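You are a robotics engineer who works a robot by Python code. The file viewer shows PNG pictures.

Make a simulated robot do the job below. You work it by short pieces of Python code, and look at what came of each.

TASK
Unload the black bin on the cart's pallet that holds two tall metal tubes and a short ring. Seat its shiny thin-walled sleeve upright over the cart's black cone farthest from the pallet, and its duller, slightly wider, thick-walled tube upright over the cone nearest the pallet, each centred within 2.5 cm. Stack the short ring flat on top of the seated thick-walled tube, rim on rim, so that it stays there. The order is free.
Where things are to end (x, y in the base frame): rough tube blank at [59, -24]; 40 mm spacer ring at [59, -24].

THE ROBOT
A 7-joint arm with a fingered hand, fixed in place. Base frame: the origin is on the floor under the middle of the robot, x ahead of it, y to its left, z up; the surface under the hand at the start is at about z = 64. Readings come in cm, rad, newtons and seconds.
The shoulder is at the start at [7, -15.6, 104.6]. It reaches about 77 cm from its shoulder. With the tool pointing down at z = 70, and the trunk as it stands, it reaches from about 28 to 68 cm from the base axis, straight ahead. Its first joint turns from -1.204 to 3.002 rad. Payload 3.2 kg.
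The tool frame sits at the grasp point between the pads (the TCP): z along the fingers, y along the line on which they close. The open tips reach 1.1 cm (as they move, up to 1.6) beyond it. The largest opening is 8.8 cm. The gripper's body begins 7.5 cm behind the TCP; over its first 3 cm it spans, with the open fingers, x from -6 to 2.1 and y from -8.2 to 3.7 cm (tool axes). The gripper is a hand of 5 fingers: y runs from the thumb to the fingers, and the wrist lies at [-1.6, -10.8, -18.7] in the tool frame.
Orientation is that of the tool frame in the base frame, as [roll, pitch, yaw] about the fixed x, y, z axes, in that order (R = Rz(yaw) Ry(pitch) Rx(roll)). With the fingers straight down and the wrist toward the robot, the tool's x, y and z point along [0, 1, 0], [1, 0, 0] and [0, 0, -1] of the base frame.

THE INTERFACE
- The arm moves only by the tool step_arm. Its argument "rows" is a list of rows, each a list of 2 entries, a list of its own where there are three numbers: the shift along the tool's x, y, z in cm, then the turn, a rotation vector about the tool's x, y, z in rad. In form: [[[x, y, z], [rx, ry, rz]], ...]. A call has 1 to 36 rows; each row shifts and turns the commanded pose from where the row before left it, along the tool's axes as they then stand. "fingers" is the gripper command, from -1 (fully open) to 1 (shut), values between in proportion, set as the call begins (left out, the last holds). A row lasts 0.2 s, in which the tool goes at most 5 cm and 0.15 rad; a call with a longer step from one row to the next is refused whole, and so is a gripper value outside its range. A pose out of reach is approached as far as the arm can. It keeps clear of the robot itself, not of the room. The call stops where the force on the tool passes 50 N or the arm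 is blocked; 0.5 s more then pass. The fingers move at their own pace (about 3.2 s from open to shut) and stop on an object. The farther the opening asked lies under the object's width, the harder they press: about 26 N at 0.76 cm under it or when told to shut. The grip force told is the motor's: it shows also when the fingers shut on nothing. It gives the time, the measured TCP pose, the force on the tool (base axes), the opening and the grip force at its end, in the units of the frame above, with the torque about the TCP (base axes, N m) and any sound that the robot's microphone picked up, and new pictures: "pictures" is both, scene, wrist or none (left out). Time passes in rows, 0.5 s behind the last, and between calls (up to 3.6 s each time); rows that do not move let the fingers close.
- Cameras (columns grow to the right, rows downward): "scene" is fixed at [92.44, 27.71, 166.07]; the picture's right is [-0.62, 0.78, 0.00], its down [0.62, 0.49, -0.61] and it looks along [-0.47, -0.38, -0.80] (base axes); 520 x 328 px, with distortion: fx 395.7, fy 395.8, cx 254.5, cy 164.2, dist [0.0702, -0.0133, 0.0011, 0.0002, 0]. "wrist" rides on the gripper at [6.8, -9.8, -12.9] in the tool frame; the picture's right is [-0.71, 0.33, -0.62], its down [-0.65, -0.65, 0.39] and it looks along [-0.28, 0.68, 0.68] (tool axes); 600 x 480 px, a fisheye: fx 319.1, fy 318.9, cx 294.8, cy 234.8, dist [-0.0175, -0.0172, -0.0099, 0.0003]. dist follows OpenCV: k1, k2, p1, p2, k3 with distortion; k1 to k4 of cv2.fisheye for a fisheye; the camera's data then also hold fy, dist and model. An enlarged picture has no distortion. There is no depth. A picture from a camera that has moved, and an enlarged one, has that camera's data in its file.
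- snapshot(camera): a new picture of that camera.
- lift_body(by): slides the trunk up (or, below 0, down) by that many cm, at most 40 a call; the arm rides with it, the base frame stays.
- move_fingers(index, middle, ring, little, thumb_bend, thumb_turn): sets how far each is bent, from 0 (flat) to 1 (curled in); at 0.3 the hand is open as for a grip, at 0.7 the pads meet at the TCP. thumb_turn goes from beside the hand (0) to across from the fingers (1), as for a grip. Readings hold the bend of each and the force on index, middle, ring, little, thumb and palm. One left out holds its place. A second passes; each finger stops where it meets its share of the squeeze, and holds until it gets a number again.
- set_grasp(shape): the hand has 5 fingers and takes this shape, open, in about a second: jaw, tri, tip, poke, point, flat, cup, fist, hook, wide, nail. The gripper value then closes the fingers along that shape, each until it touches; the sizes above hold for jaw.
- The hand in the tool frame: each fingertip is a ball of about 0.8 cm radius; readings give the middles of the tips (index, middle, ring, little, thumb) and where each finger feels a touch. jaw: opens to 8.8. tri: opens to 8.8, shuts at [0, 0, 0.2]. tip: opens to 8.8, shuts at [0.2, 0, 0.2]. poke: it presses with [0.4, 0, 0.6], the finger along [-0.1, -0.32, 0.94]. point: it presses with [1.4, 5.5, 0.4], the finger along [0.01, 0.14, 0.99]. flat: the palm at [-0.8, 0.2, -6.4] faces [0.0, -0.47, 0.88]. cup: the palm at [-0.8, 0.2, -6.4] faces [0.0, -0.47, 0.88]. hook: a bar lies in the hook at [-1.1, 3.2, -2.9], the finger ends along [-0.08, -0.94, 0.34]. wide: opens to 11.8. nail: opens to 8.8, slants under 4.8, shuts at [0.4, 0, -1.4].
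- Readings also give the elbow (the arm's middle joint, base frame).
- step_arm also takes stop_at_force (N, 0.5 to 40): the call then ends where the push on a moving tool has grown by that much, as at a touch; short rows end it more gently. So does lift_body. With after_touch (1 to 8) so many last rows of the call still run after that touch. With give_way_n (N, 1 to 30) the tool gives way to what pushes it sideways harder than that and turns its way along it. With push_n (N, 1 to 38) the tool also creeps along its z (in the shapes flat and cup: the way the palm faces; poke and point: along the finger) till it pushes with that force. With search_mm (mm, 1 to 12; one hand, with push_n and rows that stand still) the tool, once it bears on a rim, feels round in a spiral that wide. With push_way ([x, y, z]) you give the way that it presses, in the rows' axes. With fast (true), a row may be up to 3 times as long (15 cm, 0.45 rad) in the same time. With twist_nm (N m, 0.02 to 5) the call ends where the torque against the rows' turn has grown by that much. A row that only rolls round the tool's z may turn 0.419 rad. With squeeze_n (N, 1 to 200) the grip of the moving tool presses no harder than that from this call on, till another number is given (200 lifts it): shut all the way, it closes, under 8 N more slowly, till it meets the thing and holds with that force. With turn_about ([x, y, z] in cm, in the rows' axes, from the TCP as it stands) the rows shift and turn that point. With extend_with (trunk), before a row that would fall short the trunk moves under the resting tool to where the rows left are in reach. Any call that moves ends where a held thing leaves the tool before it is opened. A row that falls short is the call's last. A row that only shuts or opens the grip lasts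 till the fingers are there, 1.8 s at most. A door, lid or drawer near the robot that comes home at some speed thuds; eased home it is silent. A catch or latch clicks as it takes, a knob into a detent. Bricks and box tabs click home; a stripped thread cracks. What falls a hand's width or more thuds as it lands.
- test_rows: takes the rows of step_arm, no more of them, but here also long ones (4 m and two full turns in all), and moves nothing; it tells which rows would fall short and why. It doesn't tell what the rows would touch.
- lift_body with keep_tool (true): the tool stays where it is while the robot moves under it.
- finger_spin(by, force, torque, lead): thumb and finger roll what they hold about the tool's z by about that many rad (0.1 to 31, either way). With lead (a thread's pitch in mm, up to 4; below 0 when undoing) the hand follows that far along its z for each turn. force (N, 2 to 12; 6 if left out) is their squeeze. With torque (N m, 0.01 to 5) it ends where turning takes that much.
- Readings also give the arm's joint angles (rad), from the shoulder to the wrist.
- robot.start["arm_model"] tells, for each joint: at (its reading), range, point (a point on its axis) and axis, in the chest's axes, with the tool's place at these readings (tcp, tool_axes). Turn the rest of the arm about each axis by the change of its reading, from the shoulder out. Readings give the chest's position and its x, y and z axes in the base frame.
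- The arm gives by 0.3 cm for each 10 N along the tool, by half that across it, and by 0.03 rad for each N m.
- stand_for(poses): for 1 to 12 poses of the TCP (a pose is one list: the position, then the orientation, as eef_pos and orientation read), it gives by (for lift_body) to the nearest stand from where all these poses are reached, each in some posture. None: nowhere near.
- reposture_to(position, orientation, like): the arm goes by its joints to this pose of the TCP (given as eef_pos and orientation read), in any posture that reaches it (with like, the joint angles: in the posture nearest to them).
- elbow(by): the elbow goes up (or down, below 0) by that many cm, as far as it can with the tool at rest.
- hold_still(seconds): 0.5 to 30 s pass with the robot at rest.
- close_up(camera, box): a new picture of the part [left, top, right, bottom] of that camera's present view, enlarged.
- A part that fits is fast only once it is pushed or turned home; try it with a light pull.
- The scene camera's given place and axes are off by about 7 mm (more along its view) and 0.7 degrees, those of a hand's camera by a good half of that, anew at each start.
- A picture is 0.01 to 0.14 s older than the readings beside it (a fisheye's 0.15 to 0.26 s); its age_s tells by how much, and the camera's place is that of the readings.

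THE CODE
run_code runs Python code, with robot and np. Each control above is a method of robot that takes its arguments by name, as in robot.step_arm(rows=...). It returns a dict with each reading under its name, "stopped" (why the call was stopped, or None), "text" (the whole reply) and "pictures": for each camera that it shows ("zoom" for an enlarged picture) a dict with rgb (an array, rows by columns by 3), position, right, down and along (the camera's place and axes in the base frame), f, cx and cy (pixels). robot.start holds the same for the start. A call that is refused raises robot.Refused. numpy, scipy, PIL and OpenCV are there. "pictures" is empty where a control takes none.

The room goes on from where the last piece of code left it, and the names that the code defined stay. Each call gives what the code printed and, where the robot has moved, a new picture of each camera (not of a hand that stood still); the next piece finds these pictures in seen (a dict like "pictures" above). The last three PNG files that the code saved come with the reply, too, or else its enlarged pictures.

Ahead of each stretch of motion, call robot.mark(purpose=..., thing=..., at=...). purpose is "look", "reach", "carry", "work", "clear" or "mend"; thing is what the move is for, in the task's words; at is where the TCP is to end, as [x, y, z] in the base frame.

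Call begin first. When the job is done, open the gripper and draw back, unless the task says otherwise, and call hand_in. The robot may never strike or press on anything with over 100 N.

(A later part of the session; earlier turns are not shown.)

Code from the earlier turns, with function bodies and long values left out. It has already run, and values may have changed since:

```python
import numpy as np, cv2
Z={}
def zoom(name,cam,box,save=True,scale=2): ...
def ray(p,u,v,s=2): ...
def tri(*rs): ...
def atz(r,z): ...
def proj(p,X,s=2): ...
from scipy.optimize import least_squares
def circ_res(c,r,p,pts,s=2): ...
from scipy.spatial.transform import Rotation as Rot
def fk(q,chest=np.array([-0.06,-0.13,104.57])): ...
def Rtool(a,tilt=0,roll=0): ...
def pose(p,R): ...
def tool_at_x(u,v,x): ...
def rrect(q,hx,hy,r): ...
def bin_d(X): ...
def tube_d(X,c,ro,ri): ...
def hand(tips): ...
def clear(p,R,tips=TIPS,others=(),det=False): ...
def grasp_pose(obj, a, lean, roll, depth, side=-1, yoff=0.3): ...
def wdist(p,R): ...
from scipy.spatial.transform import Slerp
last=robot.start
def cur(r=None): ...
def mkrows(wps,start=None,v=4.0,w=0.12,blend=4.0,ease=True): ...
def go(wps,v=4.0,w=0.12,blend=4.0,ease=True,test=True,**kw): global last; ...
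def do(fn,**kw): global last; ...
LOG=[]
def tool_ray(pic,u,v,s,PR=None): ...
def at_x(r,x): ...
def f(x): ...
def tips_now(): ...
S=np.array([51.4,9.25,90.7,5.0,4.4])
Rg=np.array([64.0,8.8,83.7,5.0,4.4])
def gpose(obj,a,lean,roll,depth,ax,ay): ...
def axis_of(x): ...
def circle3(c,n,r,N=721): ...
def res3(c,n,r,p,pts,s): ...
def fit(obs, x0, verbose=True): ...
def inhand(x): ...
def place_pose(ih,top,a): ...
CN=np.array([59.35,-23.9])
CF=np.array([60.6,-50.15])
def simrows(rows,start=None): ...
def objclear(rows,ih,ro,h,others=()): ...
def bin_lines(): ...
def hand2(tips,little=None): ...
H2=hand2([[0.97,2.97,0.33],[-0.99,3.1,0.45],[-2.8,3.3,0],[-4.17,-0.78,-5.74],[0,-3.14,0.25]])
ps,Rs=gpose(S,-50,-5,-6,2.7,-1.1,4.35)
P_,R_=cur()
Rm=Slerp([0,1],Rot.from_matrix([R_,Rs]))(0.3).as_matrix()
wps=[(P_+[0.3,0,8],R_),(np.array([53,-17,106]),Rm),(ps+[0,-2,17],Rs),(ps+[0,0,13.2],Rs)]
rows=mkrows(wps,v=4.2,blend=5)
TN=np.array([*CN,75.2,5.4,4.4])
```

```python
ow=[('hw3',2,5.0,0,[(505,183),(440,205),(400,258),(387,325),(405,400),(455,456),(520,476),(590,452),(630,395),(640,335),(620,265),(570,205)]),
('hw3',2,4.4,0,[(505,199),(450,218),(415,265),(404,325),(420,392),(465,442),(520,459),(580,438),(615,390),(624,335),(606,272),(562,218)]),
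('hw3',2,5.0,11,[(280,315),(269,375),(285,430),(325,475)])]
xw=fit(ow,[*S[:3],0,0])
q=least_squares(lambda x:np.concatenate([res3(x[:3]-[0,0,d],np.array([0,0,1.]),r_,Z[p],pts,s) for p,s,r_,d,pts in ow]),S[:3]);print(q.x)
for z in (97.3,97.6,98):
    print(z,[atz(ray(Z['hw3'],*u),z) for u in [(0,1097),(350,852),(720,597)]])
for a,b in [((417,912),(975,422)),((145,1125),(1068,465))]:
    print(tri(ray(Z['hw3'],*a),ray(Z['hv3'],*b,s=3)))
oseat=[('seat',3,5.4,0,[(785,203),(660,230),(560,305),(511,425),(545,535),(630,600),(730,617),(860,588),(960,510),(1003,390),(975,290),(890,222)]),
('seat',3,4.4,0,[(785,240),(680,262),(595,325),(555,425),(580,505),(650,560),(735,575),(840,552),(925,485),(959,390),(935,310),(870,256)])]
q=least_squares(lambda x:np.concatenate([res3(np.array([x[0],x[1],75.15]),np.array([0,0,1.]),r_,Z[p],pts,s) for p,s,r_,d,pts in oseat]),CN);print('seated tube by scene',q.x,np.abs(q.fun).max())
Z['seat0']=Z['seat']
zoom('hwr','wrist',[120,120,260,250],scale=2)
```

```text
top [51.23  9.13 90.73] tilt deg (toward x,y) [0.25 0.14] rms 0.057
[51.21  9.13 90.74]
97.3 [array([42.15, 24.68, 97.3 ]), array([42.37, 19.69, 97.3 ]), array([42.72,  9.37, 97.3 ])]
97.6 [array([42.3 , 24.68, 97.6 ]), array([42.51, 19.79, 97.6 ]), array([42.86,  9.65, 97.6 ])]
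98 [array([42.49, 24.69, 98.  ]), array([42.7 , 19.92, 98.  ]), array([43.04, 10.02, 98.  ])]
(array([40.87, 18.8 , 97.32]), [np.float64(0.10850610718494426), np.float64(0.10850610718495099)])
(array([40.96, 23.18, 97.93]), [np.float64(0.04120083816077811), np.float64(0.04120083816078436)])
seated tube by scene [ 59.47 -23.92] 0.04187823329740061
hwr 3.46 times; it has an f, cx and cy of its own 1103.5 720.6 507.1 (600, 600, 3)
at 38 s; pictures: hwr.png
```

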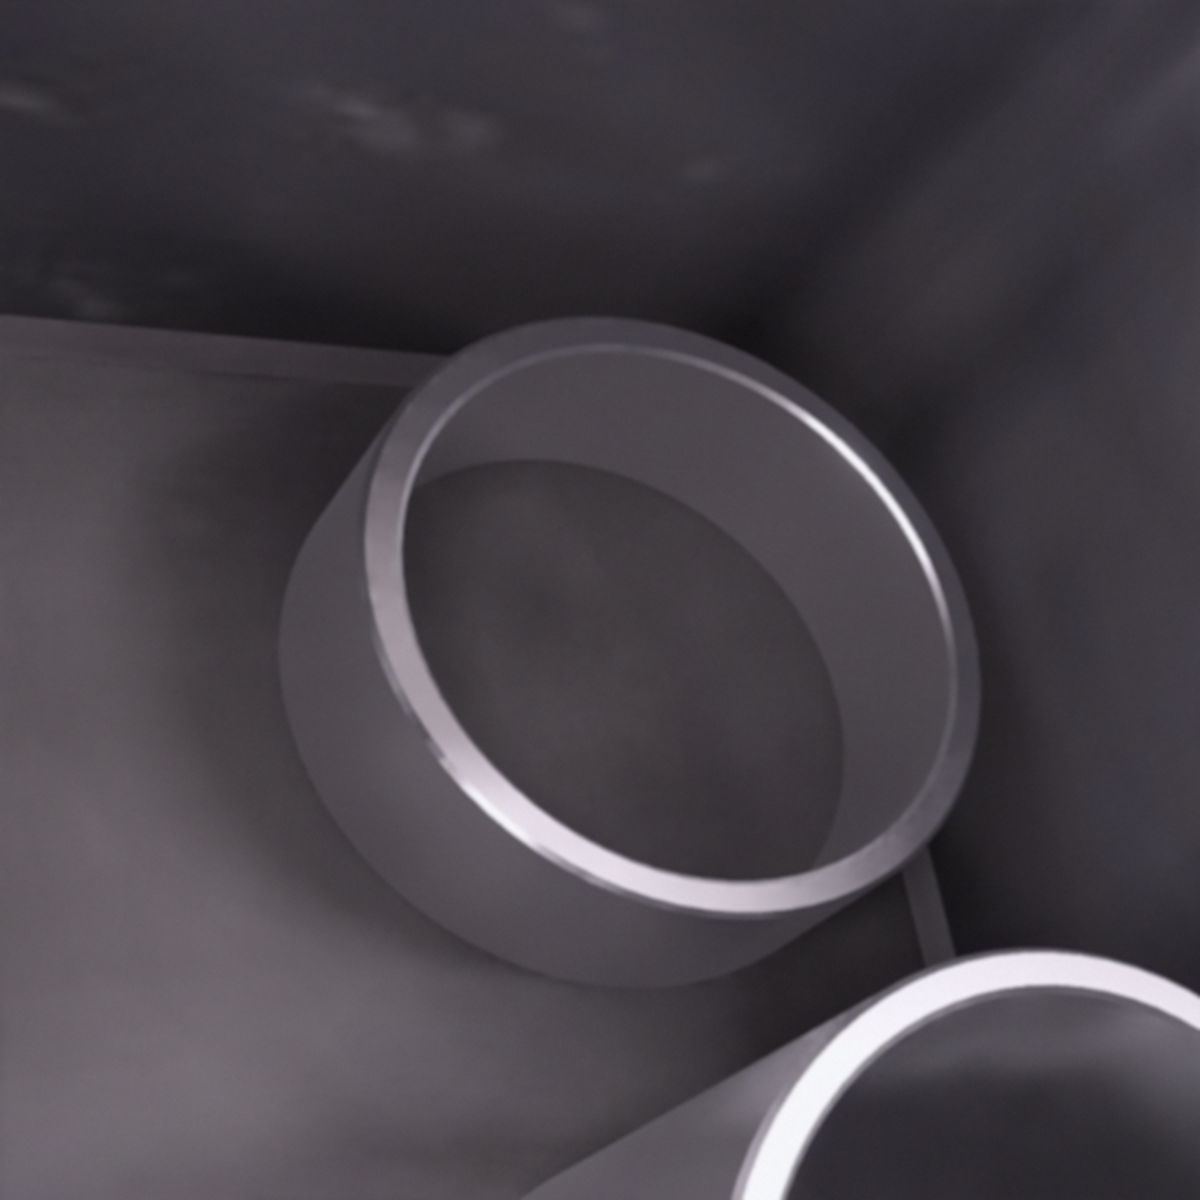

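```python
orr=[('hwr',2,5.0,0,[(600,317),(490,338),(410,400),(366,520),(385,660),(470,795),(600,885),(740,918),(880,875),(965,775),(978,670),(930,525),(830,410),(710,340)]),
('hwr',2,4.4,4,[(430,480),(530,459),(640,483),(740,545),(815,645),(844,750),(828,845)]),
('hwr',2,5.0,4,[(290,580),(279,660),(310,785),(400,900),(520,967),(640,988),(730,972)])]
q=least_squares(lambda x:np.concatenate([res3(x[:3]-[0,0,d],np.array([0,0,1.]),r_,Z[p],pts,s) for p,s,r_,d,pts in orr]),Rg[:3]);print('ring',q.x,np.abs(q.fun).max())
S[:3]=[51.27,9.17,90.74]
ps,Rs=gpose(S,-50,-4.5,-6,2.9,-1.1,4.35);print(ps,wdist(ps,Rs),clear(ps,Rs,H2))
do('lift_body',by=-8)
rows=mkrows([(ps+[0,0,3.5],Rs),(ps,Rs)],v=0.5,blend=1,ease=False)
t=robot.test_rows(rows=rows);print(t['text'])
if 'every row is in reach' in t['text']:
    do('step_arm',rows=rows,stop_at_force=3);LOG.append(last)
zoom('hv3','scene',[265,150,420,270],scale=3)
zoom('hw3','wrist',[150,150,450,480],scale=2)
```

```text
ring [63.75  8.8  83.7 ] 0.11671125827307721
[49.32 13.21 87.84] (np.float64(51.46056447564515), np.float64(107.39431758714517)) (np.float64(0.9543341358650681), np.str_('flange'))
clock: 39.1
eef_pos: [49.57, 13.18, 93.38]
orientation: [-3.051, 0.102, 0.708]
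wrist_force: [0.0, 0.0, 0.4]
moment: [-0.05, -0.01, 0.03]
gripper_width: 5.15
finger_force: 0.1
shape: fingers
bend: [0.51, 0.48, 0.44, 1.0, 0.49, 1.0]
finger forces: [0.1, 0.1, 0.0, 0.0, 0.0, 0.0]
fingertips: [[0.73, 3.17, 0.29], [-0.85, 3.24, 0.2], [-2.73, 3.63, 0.08], [-4.13, -0.83, -5.74], [-0.04, -3.51, 0.25]]
joint angles: [1.876, -0.272, 1.304, 0.946, -1.592, -1.794, 1.958]
elbow: [29.55, -6.28, 115.0]
trunk travel left (down, up): [-71.2, 12.8]
chest position: [0.17, -0.09, 108.53]
chest axes: [[1.0, 0.0, -0.0007], [0.0, 1.0, 0.0], [0.0007, 0.0, 1.0]]
every row is in reach
fingertips at the last pose, as now bent (base frame): [[51.9, 11.4, 87.1], [50.7, 10.3, 87.2], [49.6, 8.8, 87.7], [46.4, 11.3, 93.8], [47.0, 15.9, 87.8]]
clock: 41.9
eef_pos: [49.33, 13.17, 87.69]
orientation: [-3.068, 0.104, 0.701]
wrist_force: [0.2, 0.2, 0.8]
moment: [-0.01, 0.0, 0.01]
gripper_width: 5.15
finger_force: 0.1
shape: fingers
bend: [0.51, 0.48, 0.44, 1.0, 0.49, 1.0]
finger forces: [0.0, 0.1, 0.0, 0.0, 0.0, 0.0]
fingertips: [[0.73, 3.17, 0.29], [-0.85, 3.24, 0.2], [-2.73, 3.63, 0.08], [-4.13, -0.83, -5.74], [-0.04, -3.51, 0.25]]
joint angles: [1.794, -0.295, 1.208, 0.967, -1.606, -1.709, 2.033]
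elbow: [29.68, -5.79, 112.61]
joints allow a turn about the tool's z of: [0.0, -2.793]
trunk travel left (down, up): [-71.2, 12.8]
chest position: [0.19, -0.09, 108.53]
chest axes: [[1.0, 0.0, -0.0009], [0.0, 1.0, 0.0], [0.0009, 0.0, 1.0]]
hv3 2.74 times; it has an f, cx and cy of its own 1084.9 21.4 38.9 (327, 520, 3)
hw3 1.28 times; it has an f, cx and cy of its own 409.2 286.4 122.5 (600, 600, 3)
at 42 s; pictures: scene, wrist, hv3.png, hw3.png
```

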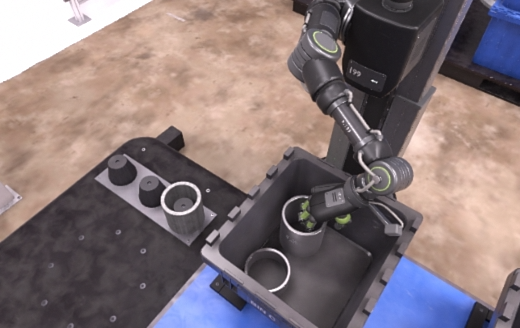

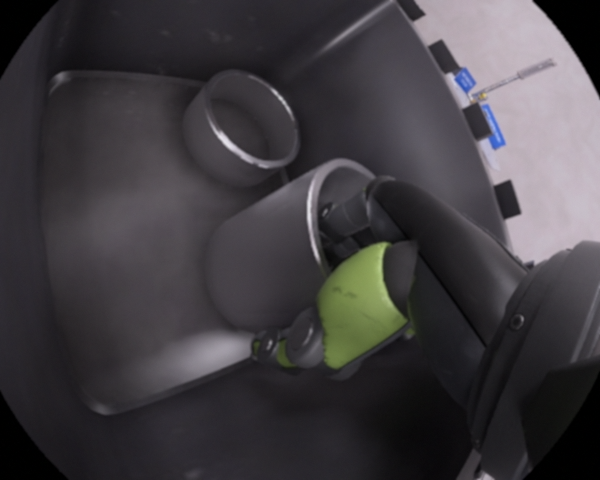

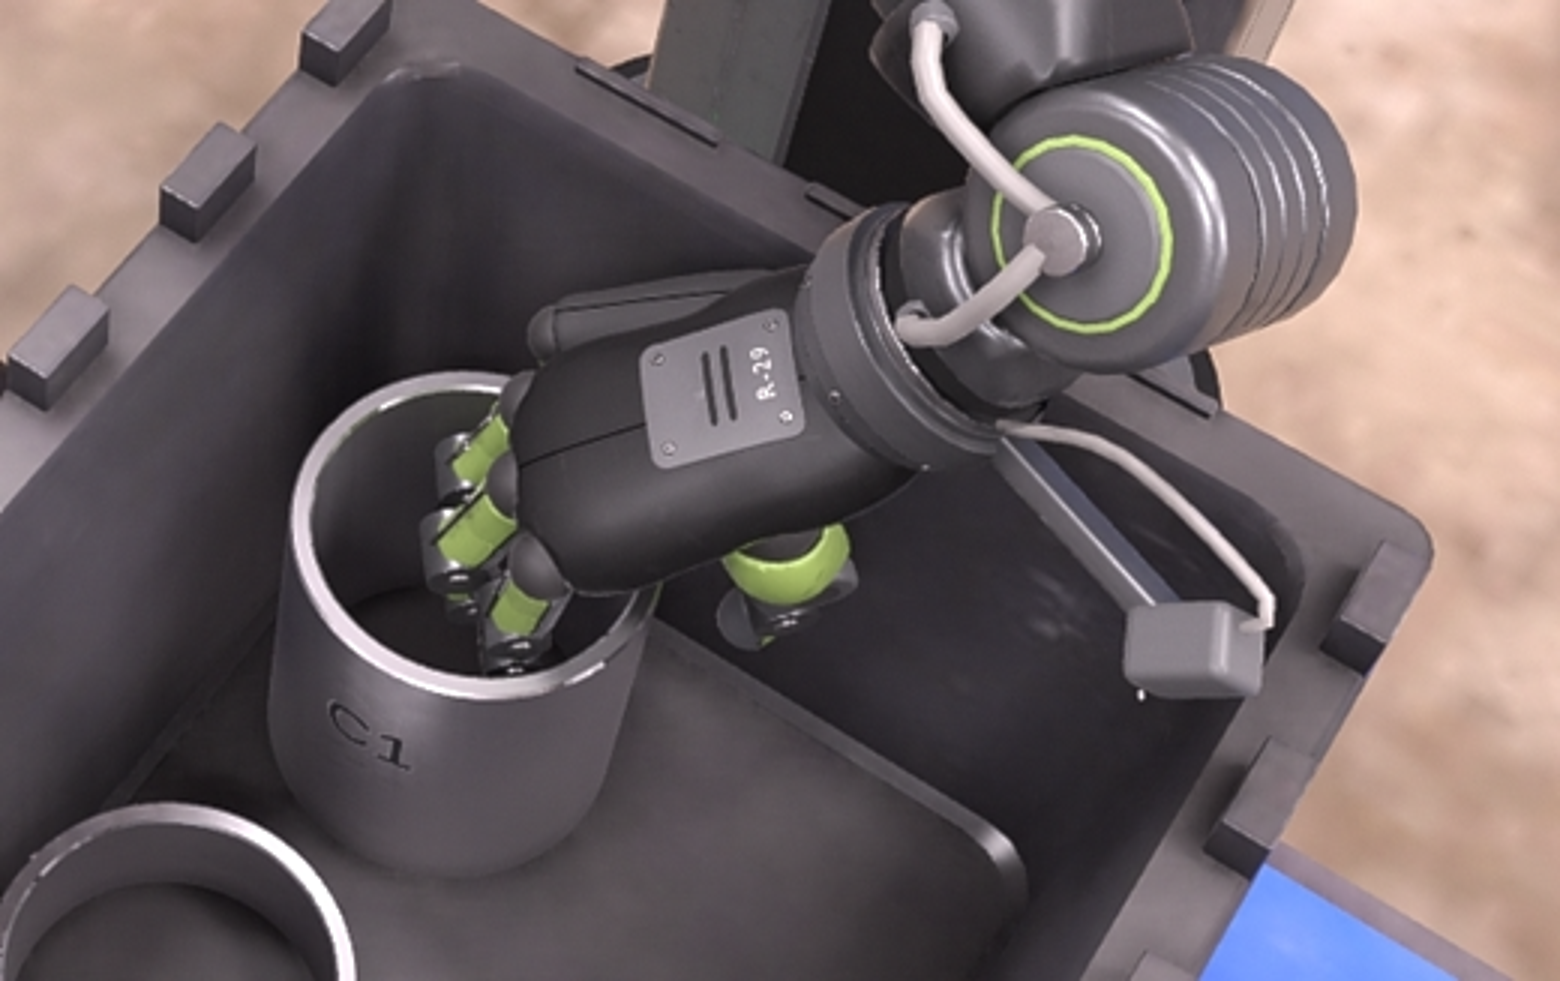

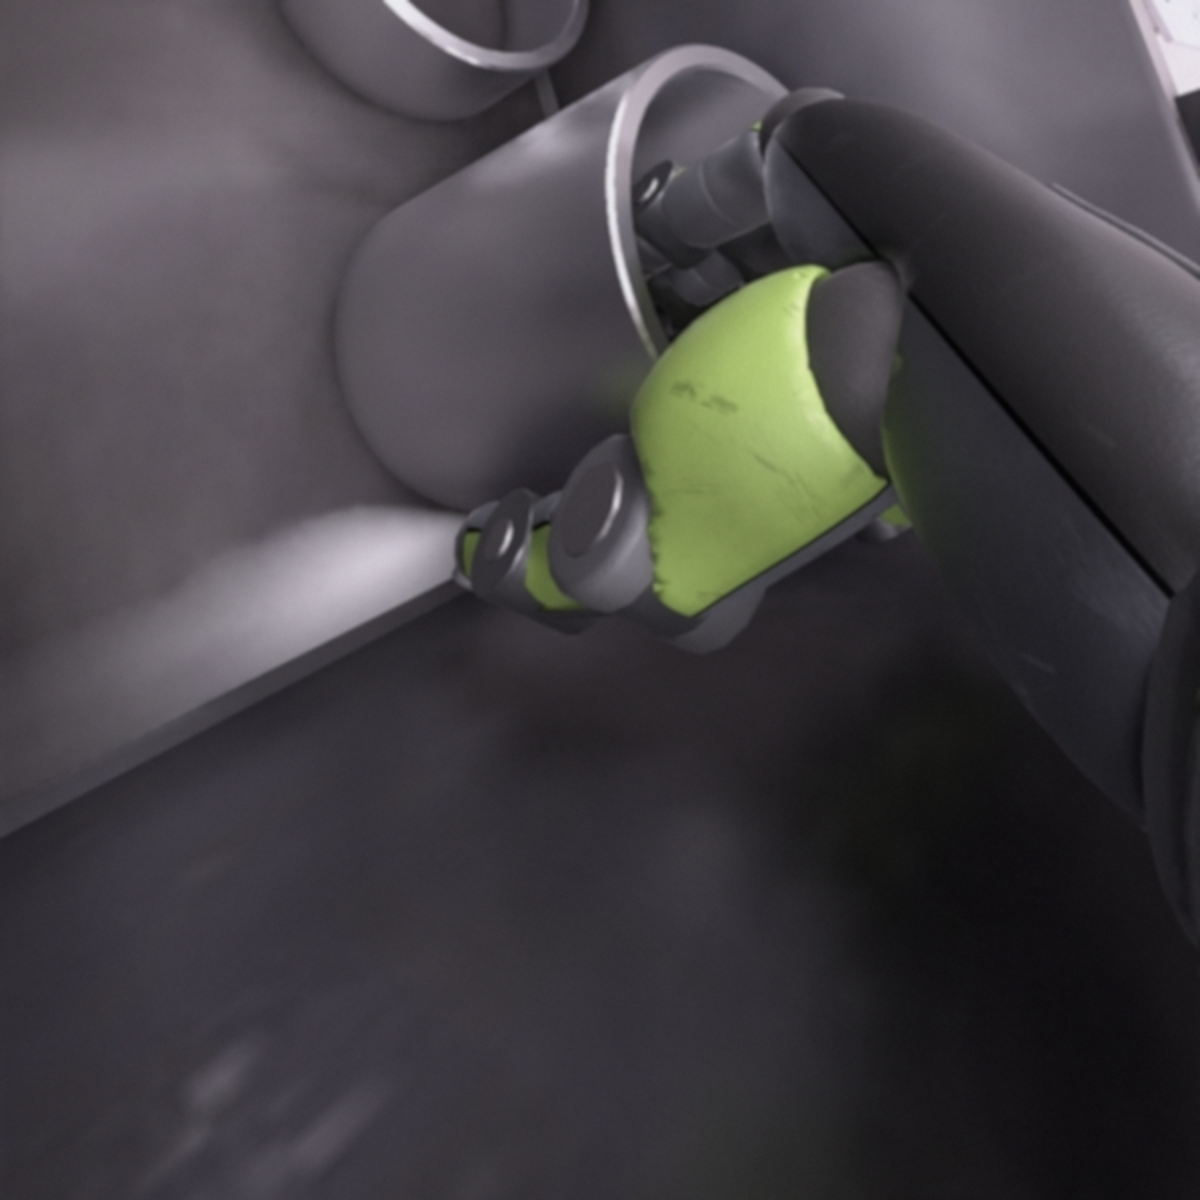

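```python
do('move_fingers',index=0.77,middle=0.77,ring=0.77,thumb_bend=0.77);LOG.append(last)
zoom('hv3','scene',[265,170,390,270],scale=3)
zoom('hw3','wrist',[170,140,420,400],scale=2)
```

```text
clock: 43.2
eef_pos: [49.36, 13.16, 87.67]
orientation: [-3.066, 0.102, 0.703]
wrist_force: [0.5, -0.7, -0.7]
mean force: [-0.19, 0.08, 0.02]
moment: [0.06, 0.02, 0.07]
gripper_width: 0.51
finger_force: 23.2
shape: fingers
bend: [0.71, 0.74, 0.73, 1.0, 0.69, 0.98]
finger forces: [13.9, 5.2, 5.4, 0.0, 21.2, 0.0]
fingertips: [[0.95, 0.89, 0.07], [-0.94, 0.27, -0.25], [-2.7, 0.37, -0.46], [-4.13, -0.83, -5.74], [0.66, -1.01, 0.34]]
touch: [[1.22, 0.65, -0.02], [-0.92, -0.38, -0.16], [-3.06, 0.04, -0.5], -, [0.44, -0.51, 0.29]]
joint angles: [1.794, -0.291, 1.208, 0.97, -1.606, -1.707, 2.033]
elbow: [29.65, -5.9, 112.73]
trunk travel left (down, up): [-71.2, 12.8]
chest position: [0.21, -0.1, 108.53]
chest axes: [[1.0, 0.0, -0.0011], [0.0, 1.0, 0.0001], [0.0011, -0.0001, 1.0]]
hv3 3.29 times; it has an f, cx and cy of its own 1302.2 21.6 -18.9 (327, 520, 3)
hw3 2.00 times; it has an f, cx and cy of its own 637.4 299.2 207.7 (600, 600, 3)
at 43 s; pictures: scene, wrist, hv3.png, hw3.png
```

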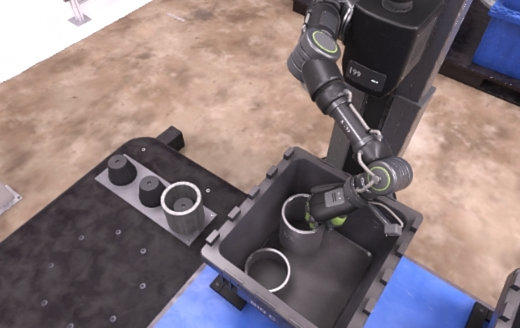

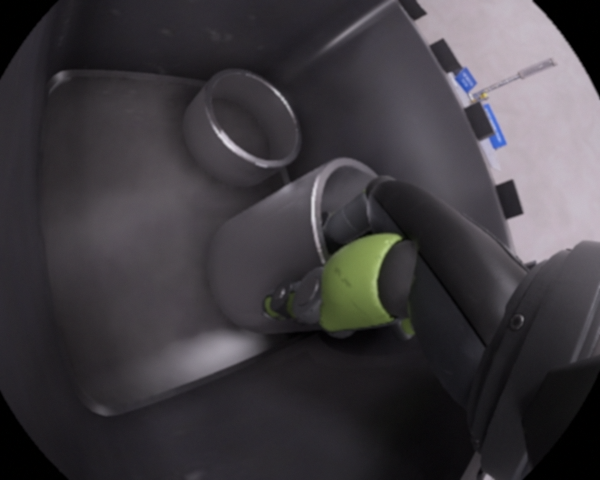

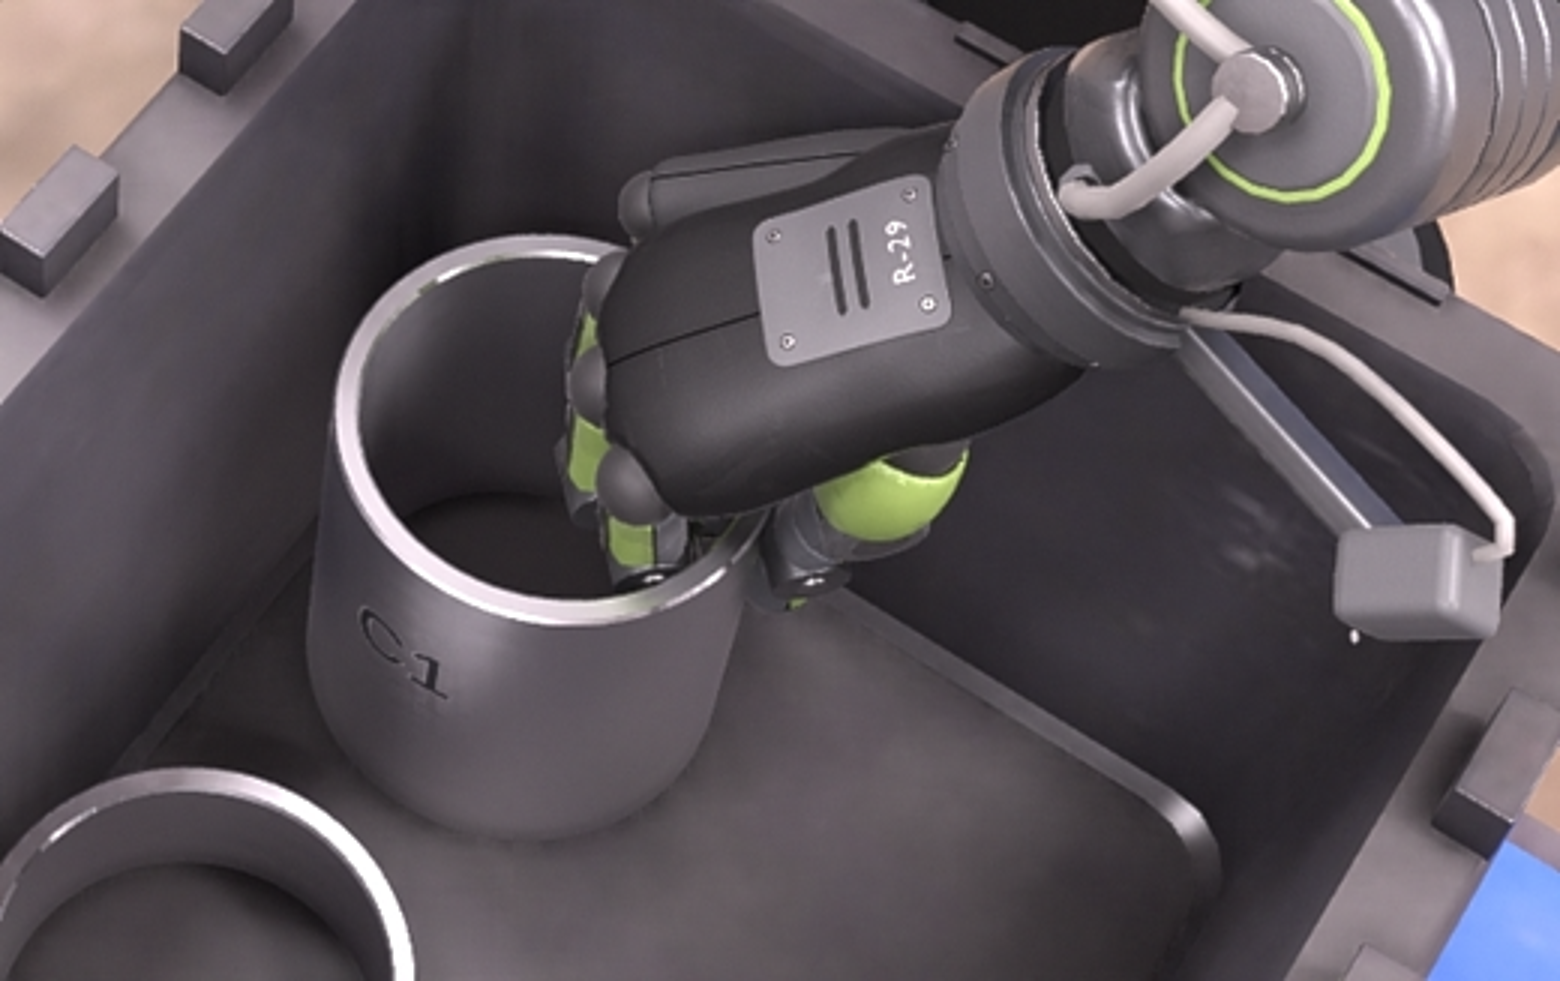

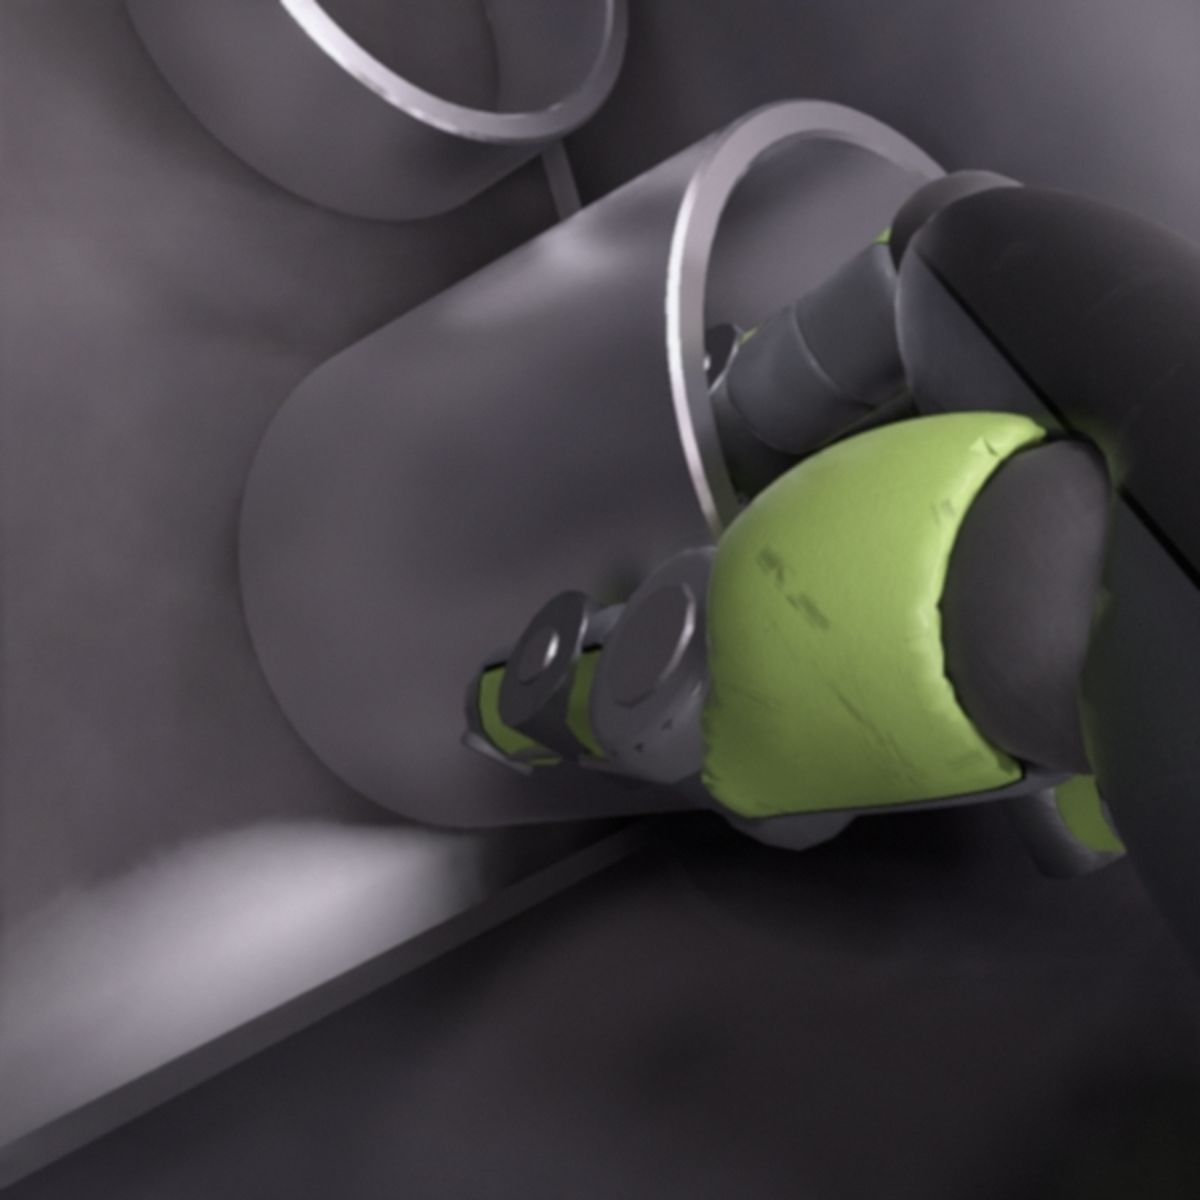

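```python
robot.mark(purpose='carry',thing='thin-walled sleeve',at=[57.5,-46.5,72.6])
P_,R_=cur()
def yaw(R,d): return Rot.from_rotvec([0,0,np.radians(d)]).as_matrix()@R
rows=mkrows([(P_+[1.5,0,5.0],Rtool(-44,2,-5))],v=0.8,w=0.03)+[[[0,0,0],[0,0,0]]]*2
print([ (round(float(clear(p,R,H2)[0]),1),round(float(wdist(p,R)[0]),1)) for p,R in simrows(rows)])
t=robot.test_rows(rows=rows);print(t['text'])
if 'every row is in reach' in t['text']:
    do('step_arm',rows=rows);LOG.append(last)
zoom('hv3','scene',[265,170,390,270],scale=3)
zoom('hw3','wrist',[170,140,420,400],scale=2)
```

```text
[(1.0, 51.4), (1.4, 51.4), (2.0, 51.4), (2.3, 51.4), (2.6, 51.3), (2.9, 51.3), (3.1, 51.2), (3.3, 51.2), (3.4, 51.2), (3.4, 51.2), (3.4, 51.2)]
every row is in reach
fingertips at the last pose, as now bent (base frame): [[52.1, 13.3, 92.5], [50.4, 12.4, 93.0], [49.2, 11.0, 93.4], [47.9, 11.1, 98.7], [50.5, 14.4, 92.3]]
clock: 45.8
eef_pos: [50.85, 13.36, 92.6]
orientation: [-3.105, 0.092, 0.803]
wrist_force: [-0.4, 0.5, -5.5]
mean force: [-0.34, 0.15, -5.17]
moment: [0.2, 0.09, -0.01]
gripper_width: 0.6
finger_force: 25.4
shape: fingers
bend: [0.71, 0.76, 0.75, 1.0, 0.69, 0.95]
finger forces: [15.6, 5.1, 6.0, 0.0, 23.8, 0.0]
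fingertips: [[1.01, 0.91, 0.0], [-0.97, -0.1, -0.63], [-2.98, -0.09, -0.8], [-4.13, -0.83, -5.74], [0.81, -1.07, 0.24]]
touch: [[1.33, 0.53, 0.0], [-0.85, -0.57, -0.21], [-3.23, -0.66, -0.22], -, [0.63, -0.67, 0.32]]
joint angles: [1.878, -0.271, 1.262, 0.976, -1.642, -1.726, 1.901]
elbow: [29.45, -6.31, 114.97]
joints allow a turn about the tool's z of: [0.175, -2.618]
trunk travel left (down, up): [-71.2, 12.8]
chest position: [0.19, -0.05, 108.56]
chest axes: [[1.0, 0.0, -0.0017], [0.0, 1.0, -0.0001], [0.0017, 0.0001, 1.0]]
hv3 3.29 times; it has an f, cx and cy of its own 1302.2 21.6 -18.9 (327, 520, 3)
hw3 2.00 times; it has an f, cx and cy of its own 637.4 299.2 207.7 (600, 600, 3)
at 46 s; pictures: scene, wrist, hv3.png, hw3.png
```

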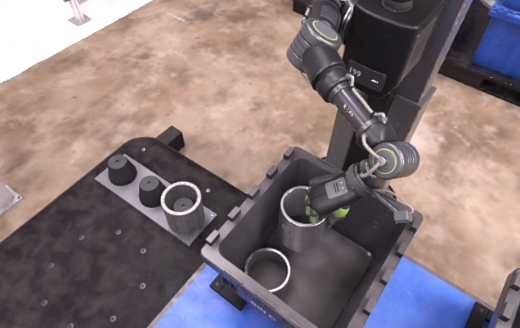

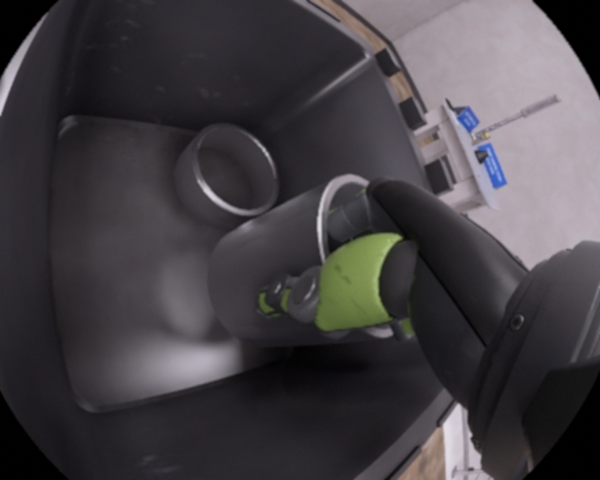

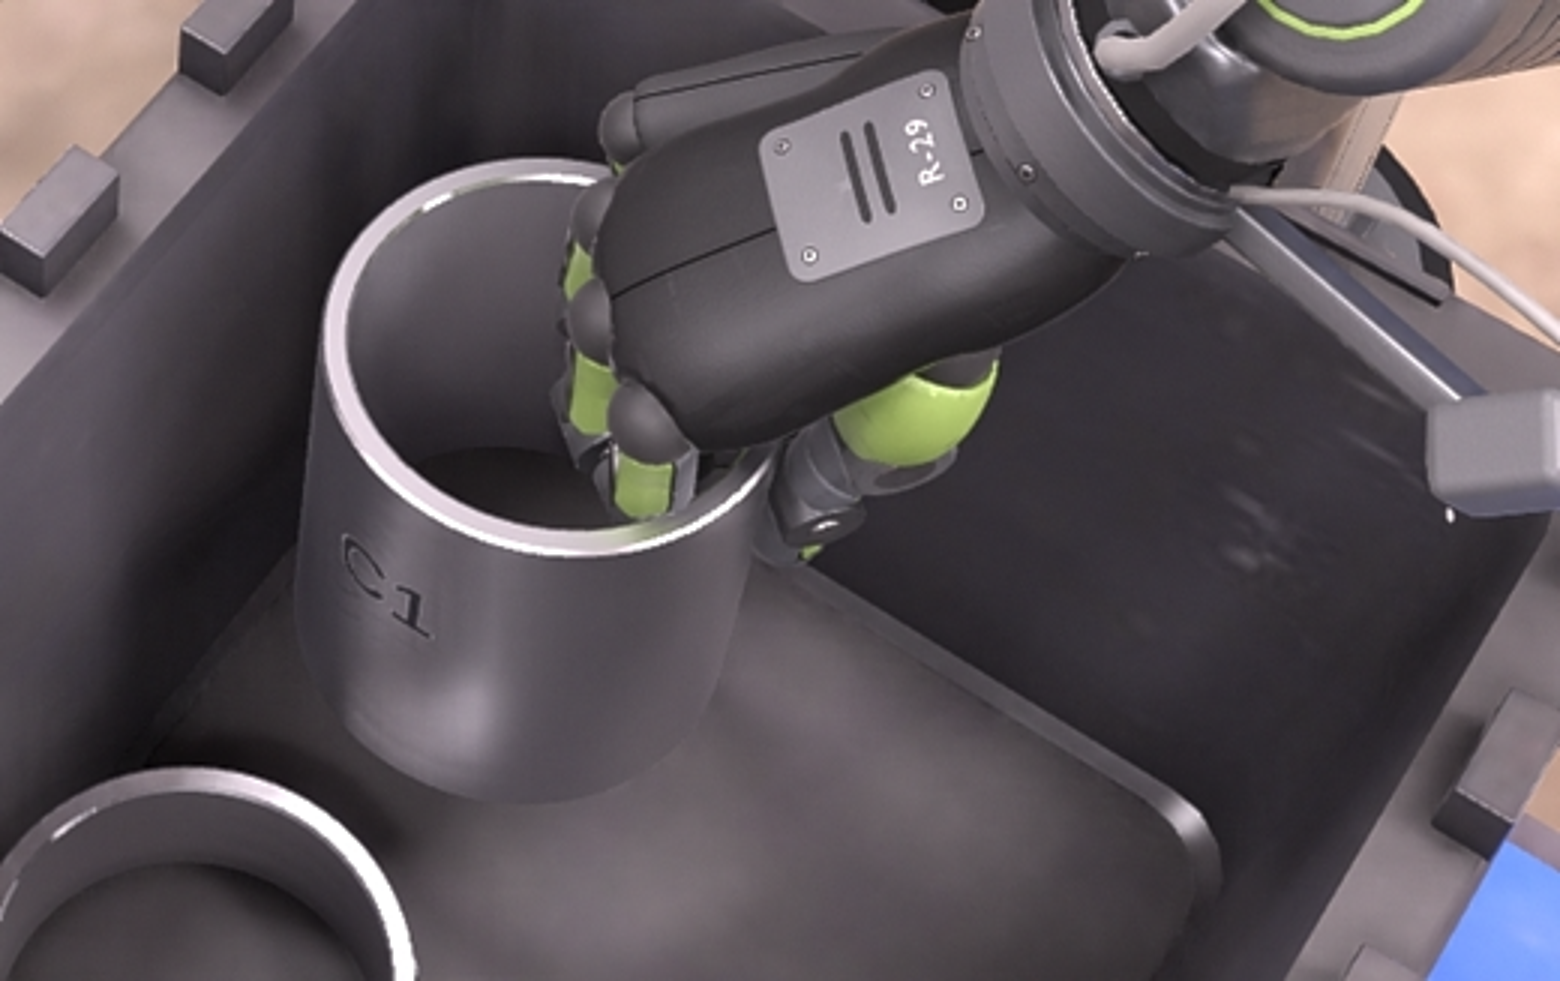

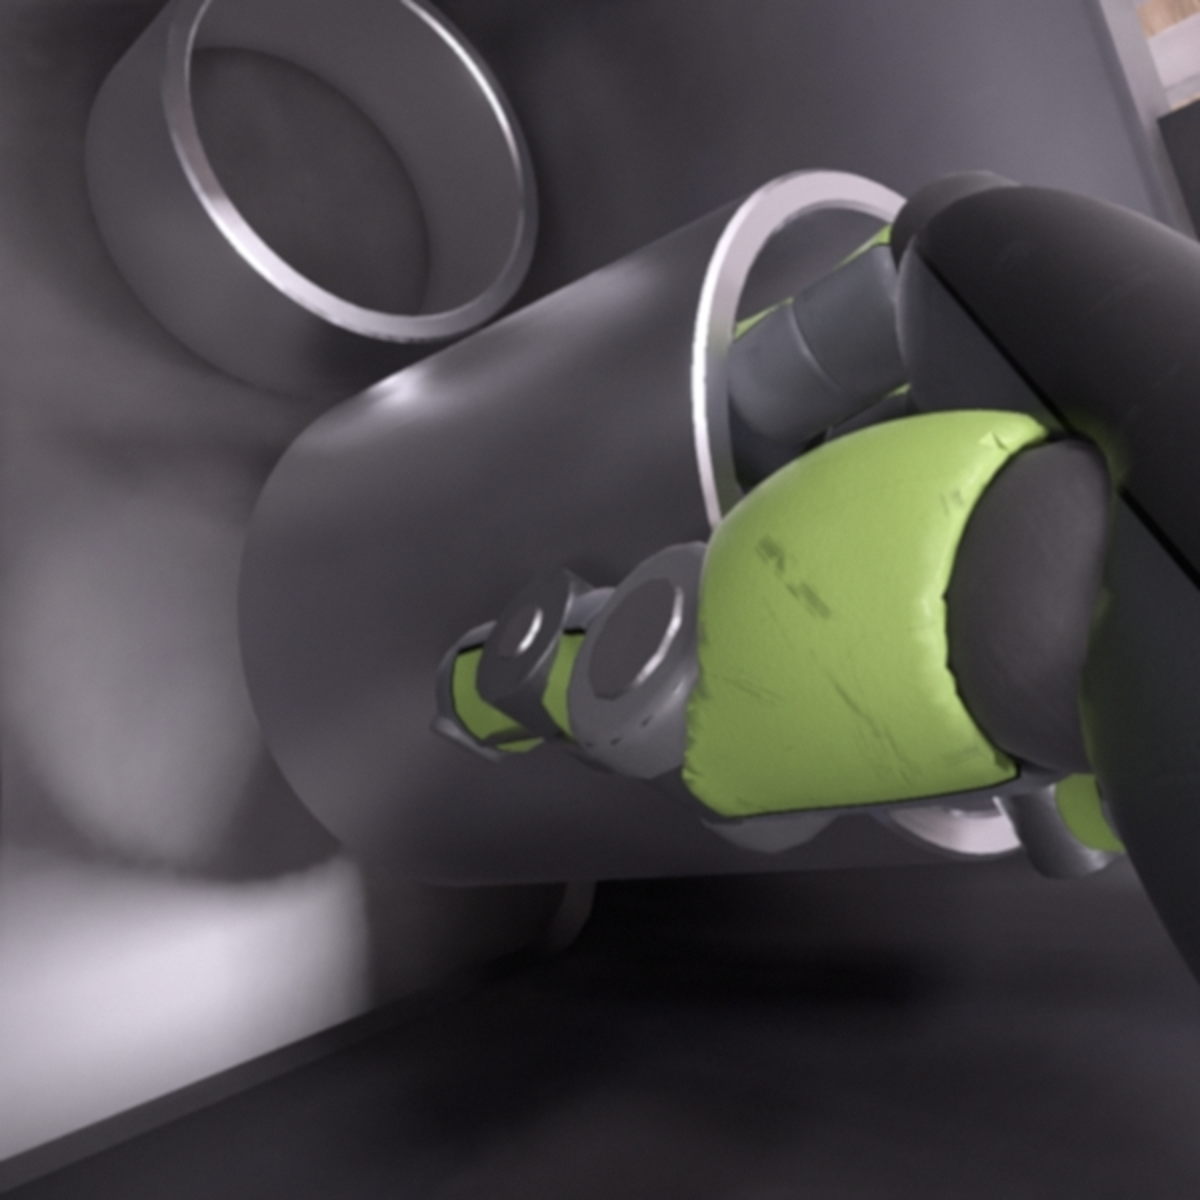

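```python
ow=[('hw3',2,5.0,0,[(820,169),(765,187),(722,238),(698,310),(691,380),(696,460),(708,520),(870,180),(900,199),(905,830),(945,850),(985,857),(1015,851)]),
('hw3',2,4.4,0,[(835,207),(790,223),(752,270),(733,335),(880,219)]),
('hw3',2,5.0,11,[(290,447),(253,510),(238,600),(250,705),(290,795),(340,846)])]
os_=[('hv3',3,5.0,0,[(520,157),(590,165),(440,178),(360,238),(322,335),(345,425),(410,500),(490,546),(575,558),(660,546),(735,503),(772,455)]),
('hv3',3,4.4,0,[(520,182),(580,188),(450,200),(380,252),(346,335),(366,415),(425,483),(495,520),(575,531),(660,517)]),
('hv3',3,4.4,11,[(425,462),(465,449),(510,446),(560,455)]),
('hv3',3,5.0,11,[(350,735),(410,778),(480,800),(550,802),(620,782)])]
xw=fit(ow,[53,9,95,0,0]);xs=fit(os_,xw);xb=fit(ow+os_,xw)
for x in (xw,xs,xb): print(inhand(x),'bottom',x[:3]-11*axis_of(x))
ihS=inhand(xw)
for a in range(-50,0,8):
    p,R=place_pose(ihS,[*CF,75.2],a);print(a,p,np.round(wdist(p,R),1))
```

```text
top [52.08  9.06 95.68] tilt deg (toward x,y) [-0.97 -0.82] rms 0.032
top [52.    8.9  94.96] tilt deg (toward x,y) [-1.54 -0.53] rms 0.037
top [52.19  8.99 95.5 ] tilt deg (toward x,y) [-1.4  -1.28] rms 0.092
(array([-2.52,  3.77, -3.  ]), array([-0.11, -0.04, -0.99])) bottom [52.27  9.21 84.68]
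(array([-2.62,  3.84, -2.27]), array([-0.12, -0.05, -0.99])) bottom [52.29  9.01 83.97]
(array([-2.47,  3.9 , -2.83]), array([-0.12, -0.04, -0.99])) bottom [52.46  9.23 84.5 ]
-50 [ 59.75 -45.78  72.08] [51.8 91.2]
-42 [ 59.15 -45.94  72.08] [50.8 91.2]
-34 [ 58.58 -46.19  72.08] [50.1 91.2]
-26 [ 58.05 -46.51  72.08] [49.7 91.2]
-18 [ 57.57 -46.9   72.08] [49.7 91.2]
-10 [ 57.15 -47.35  72.08] [50.1 91.2]
-2 [ 56.79 -47.86  72.08] [50.8 91.2]
at 46 s; pictures: none, as the robot has not moved
```

```python
P_,R_=cur()
w1=place_pose(ihS,[53.0,9.6,115.5],-20)
w2=place_pose(ihS,[56.0,-16,114.5],-20)
w3=place_pose(ihS,[*CF,93.5],-24)
rows=mkrows([w1,w2,w3],v=3.0,w=0.08,blend=6)
print(len(rows));print(objclear(rows,ihS,5.0,11,[Rg,TN]));print(np.array([clear(p,R,H2)[0] for p,R in simrows(rows)]))
print(np.array([np.hypot(wdist(p,R)[0],wdist(p,R)[1]-108.5) for p,R in simrows(rows)]))
t=robot.test_rows(rows=rows);print(t['text'])
if 'every row is in reach' in t['text'] and objclear(rows,ihS,5.0,11,[Rg,TN]).min()>1.0:
    robot.mark(purpose='carry',thing='thin-walled sleeve',at=[float(v) for v in place_pose(ihS,[*CF,75.2],-24)[0]])
    do('step_arm',rows=rows);LOG.append(last)
    zoom('hv3','scene',[70,90,200,215],scale=3)
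    zoom('hw3','wrist',[130,150,420,440],scale=2)
```

```text
31
[ 1.78  1.95  2.21  2.49  2.78  3.46  4.35  4.82  5.16  5.23  5.12  5.
  4.89  5.68  7.55  9.71 11.96 14.28 16.67 19.17 21.23 19.7  18.16 16.63
 15.42 14.69 14.54 14.98 15.97 16.93 17.48]
[ 3.54  4.29  4.29  5.33  7.38  9.82 11.91 13.31 13.2  12.33 11.76 11.53
 11.57 12.2  13.11 14.21 15.41 16.69 18.1  19.81 19.96 20.09 20.6  21.47
 22.65 24.11 25.8  27.68 29.72 31.22 32.  ]
[51.4  51.12 50.89 50.84 50.98 51.26 51.18 50.72 50.   48.75 47.48 46.36
 45.4  44.62 44.   43.42 42.88 42.39 41.95 41.7  41.65 41.8  42.16 42.71
 43.45 44.37 45.46 46.7  48.09 49.15 49.7 ]
every row is in reach
fingertips at the last pose, as now bent (base frame): [[59.3, -46.1, 90.3], [57.7, -47.5, 91.2], [56.9, -49.3, 91.6], [56.2, -49.6, 96.6], [57.4, -45.5, 90.1]]
clock: 53.1
eef_pos: [58.11, -46.62, 90.41]
orientation: [-3.106, 0.112, 1.157]
wrist_force: [-0.2, 1.0, -4.7]
moment: [0.15, 0.15, -0.04]
gripper_width: 0.6
finger_force: 25.2
shape: fingers
bend: [0.71, 0.76, 0.75, 1.0, 0.69, 0.95]
finger forces: [15.9, 5.3, 6.2, 0.0, 24.2, 0.0]
fingertips: [[1.01, 0.91, 0.0], [-0.97, -0.1, -0.63], [-2.98, -0.09, -0.8], [-4.13, -0.83, -5.74], [0.88, -1.18, 0.32]]
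touch: [[1.3, 0.62, -0.08], [-0.81, -0.62, -0.29], [-3.32, -0.61, -0.34], -, [0.62, -0.67, 0.28]]
joint angles: [1.941, 1.154, 1.061, 1.141, -1.726, -0.955, 0.447]
elbow: [18.97, -37.08, 111.73]
joints allow a turn about the tool's z of: [1.222, -0.698]
trunk travel left (down, up): [-71.2, 12.8]
chest position: [0.15, -0.16, 108.7]
chest axes: [[1.0, 0.0, -0.0016], [0.0, 1.0, 0.0026], [0.0016, -0.0026, 1.0]]
hv3 2.63 times; it has an f, cx and cy of its own 1040.2 570.4 194.3 (327, 520, 3)
hw3 1.55 times; it has an f, cx and cy of its own 496.1 350.4 156.8 (600, 600, 3)
at 53 s; pictures: scene, wrist, hv3.png, hw3.png
```

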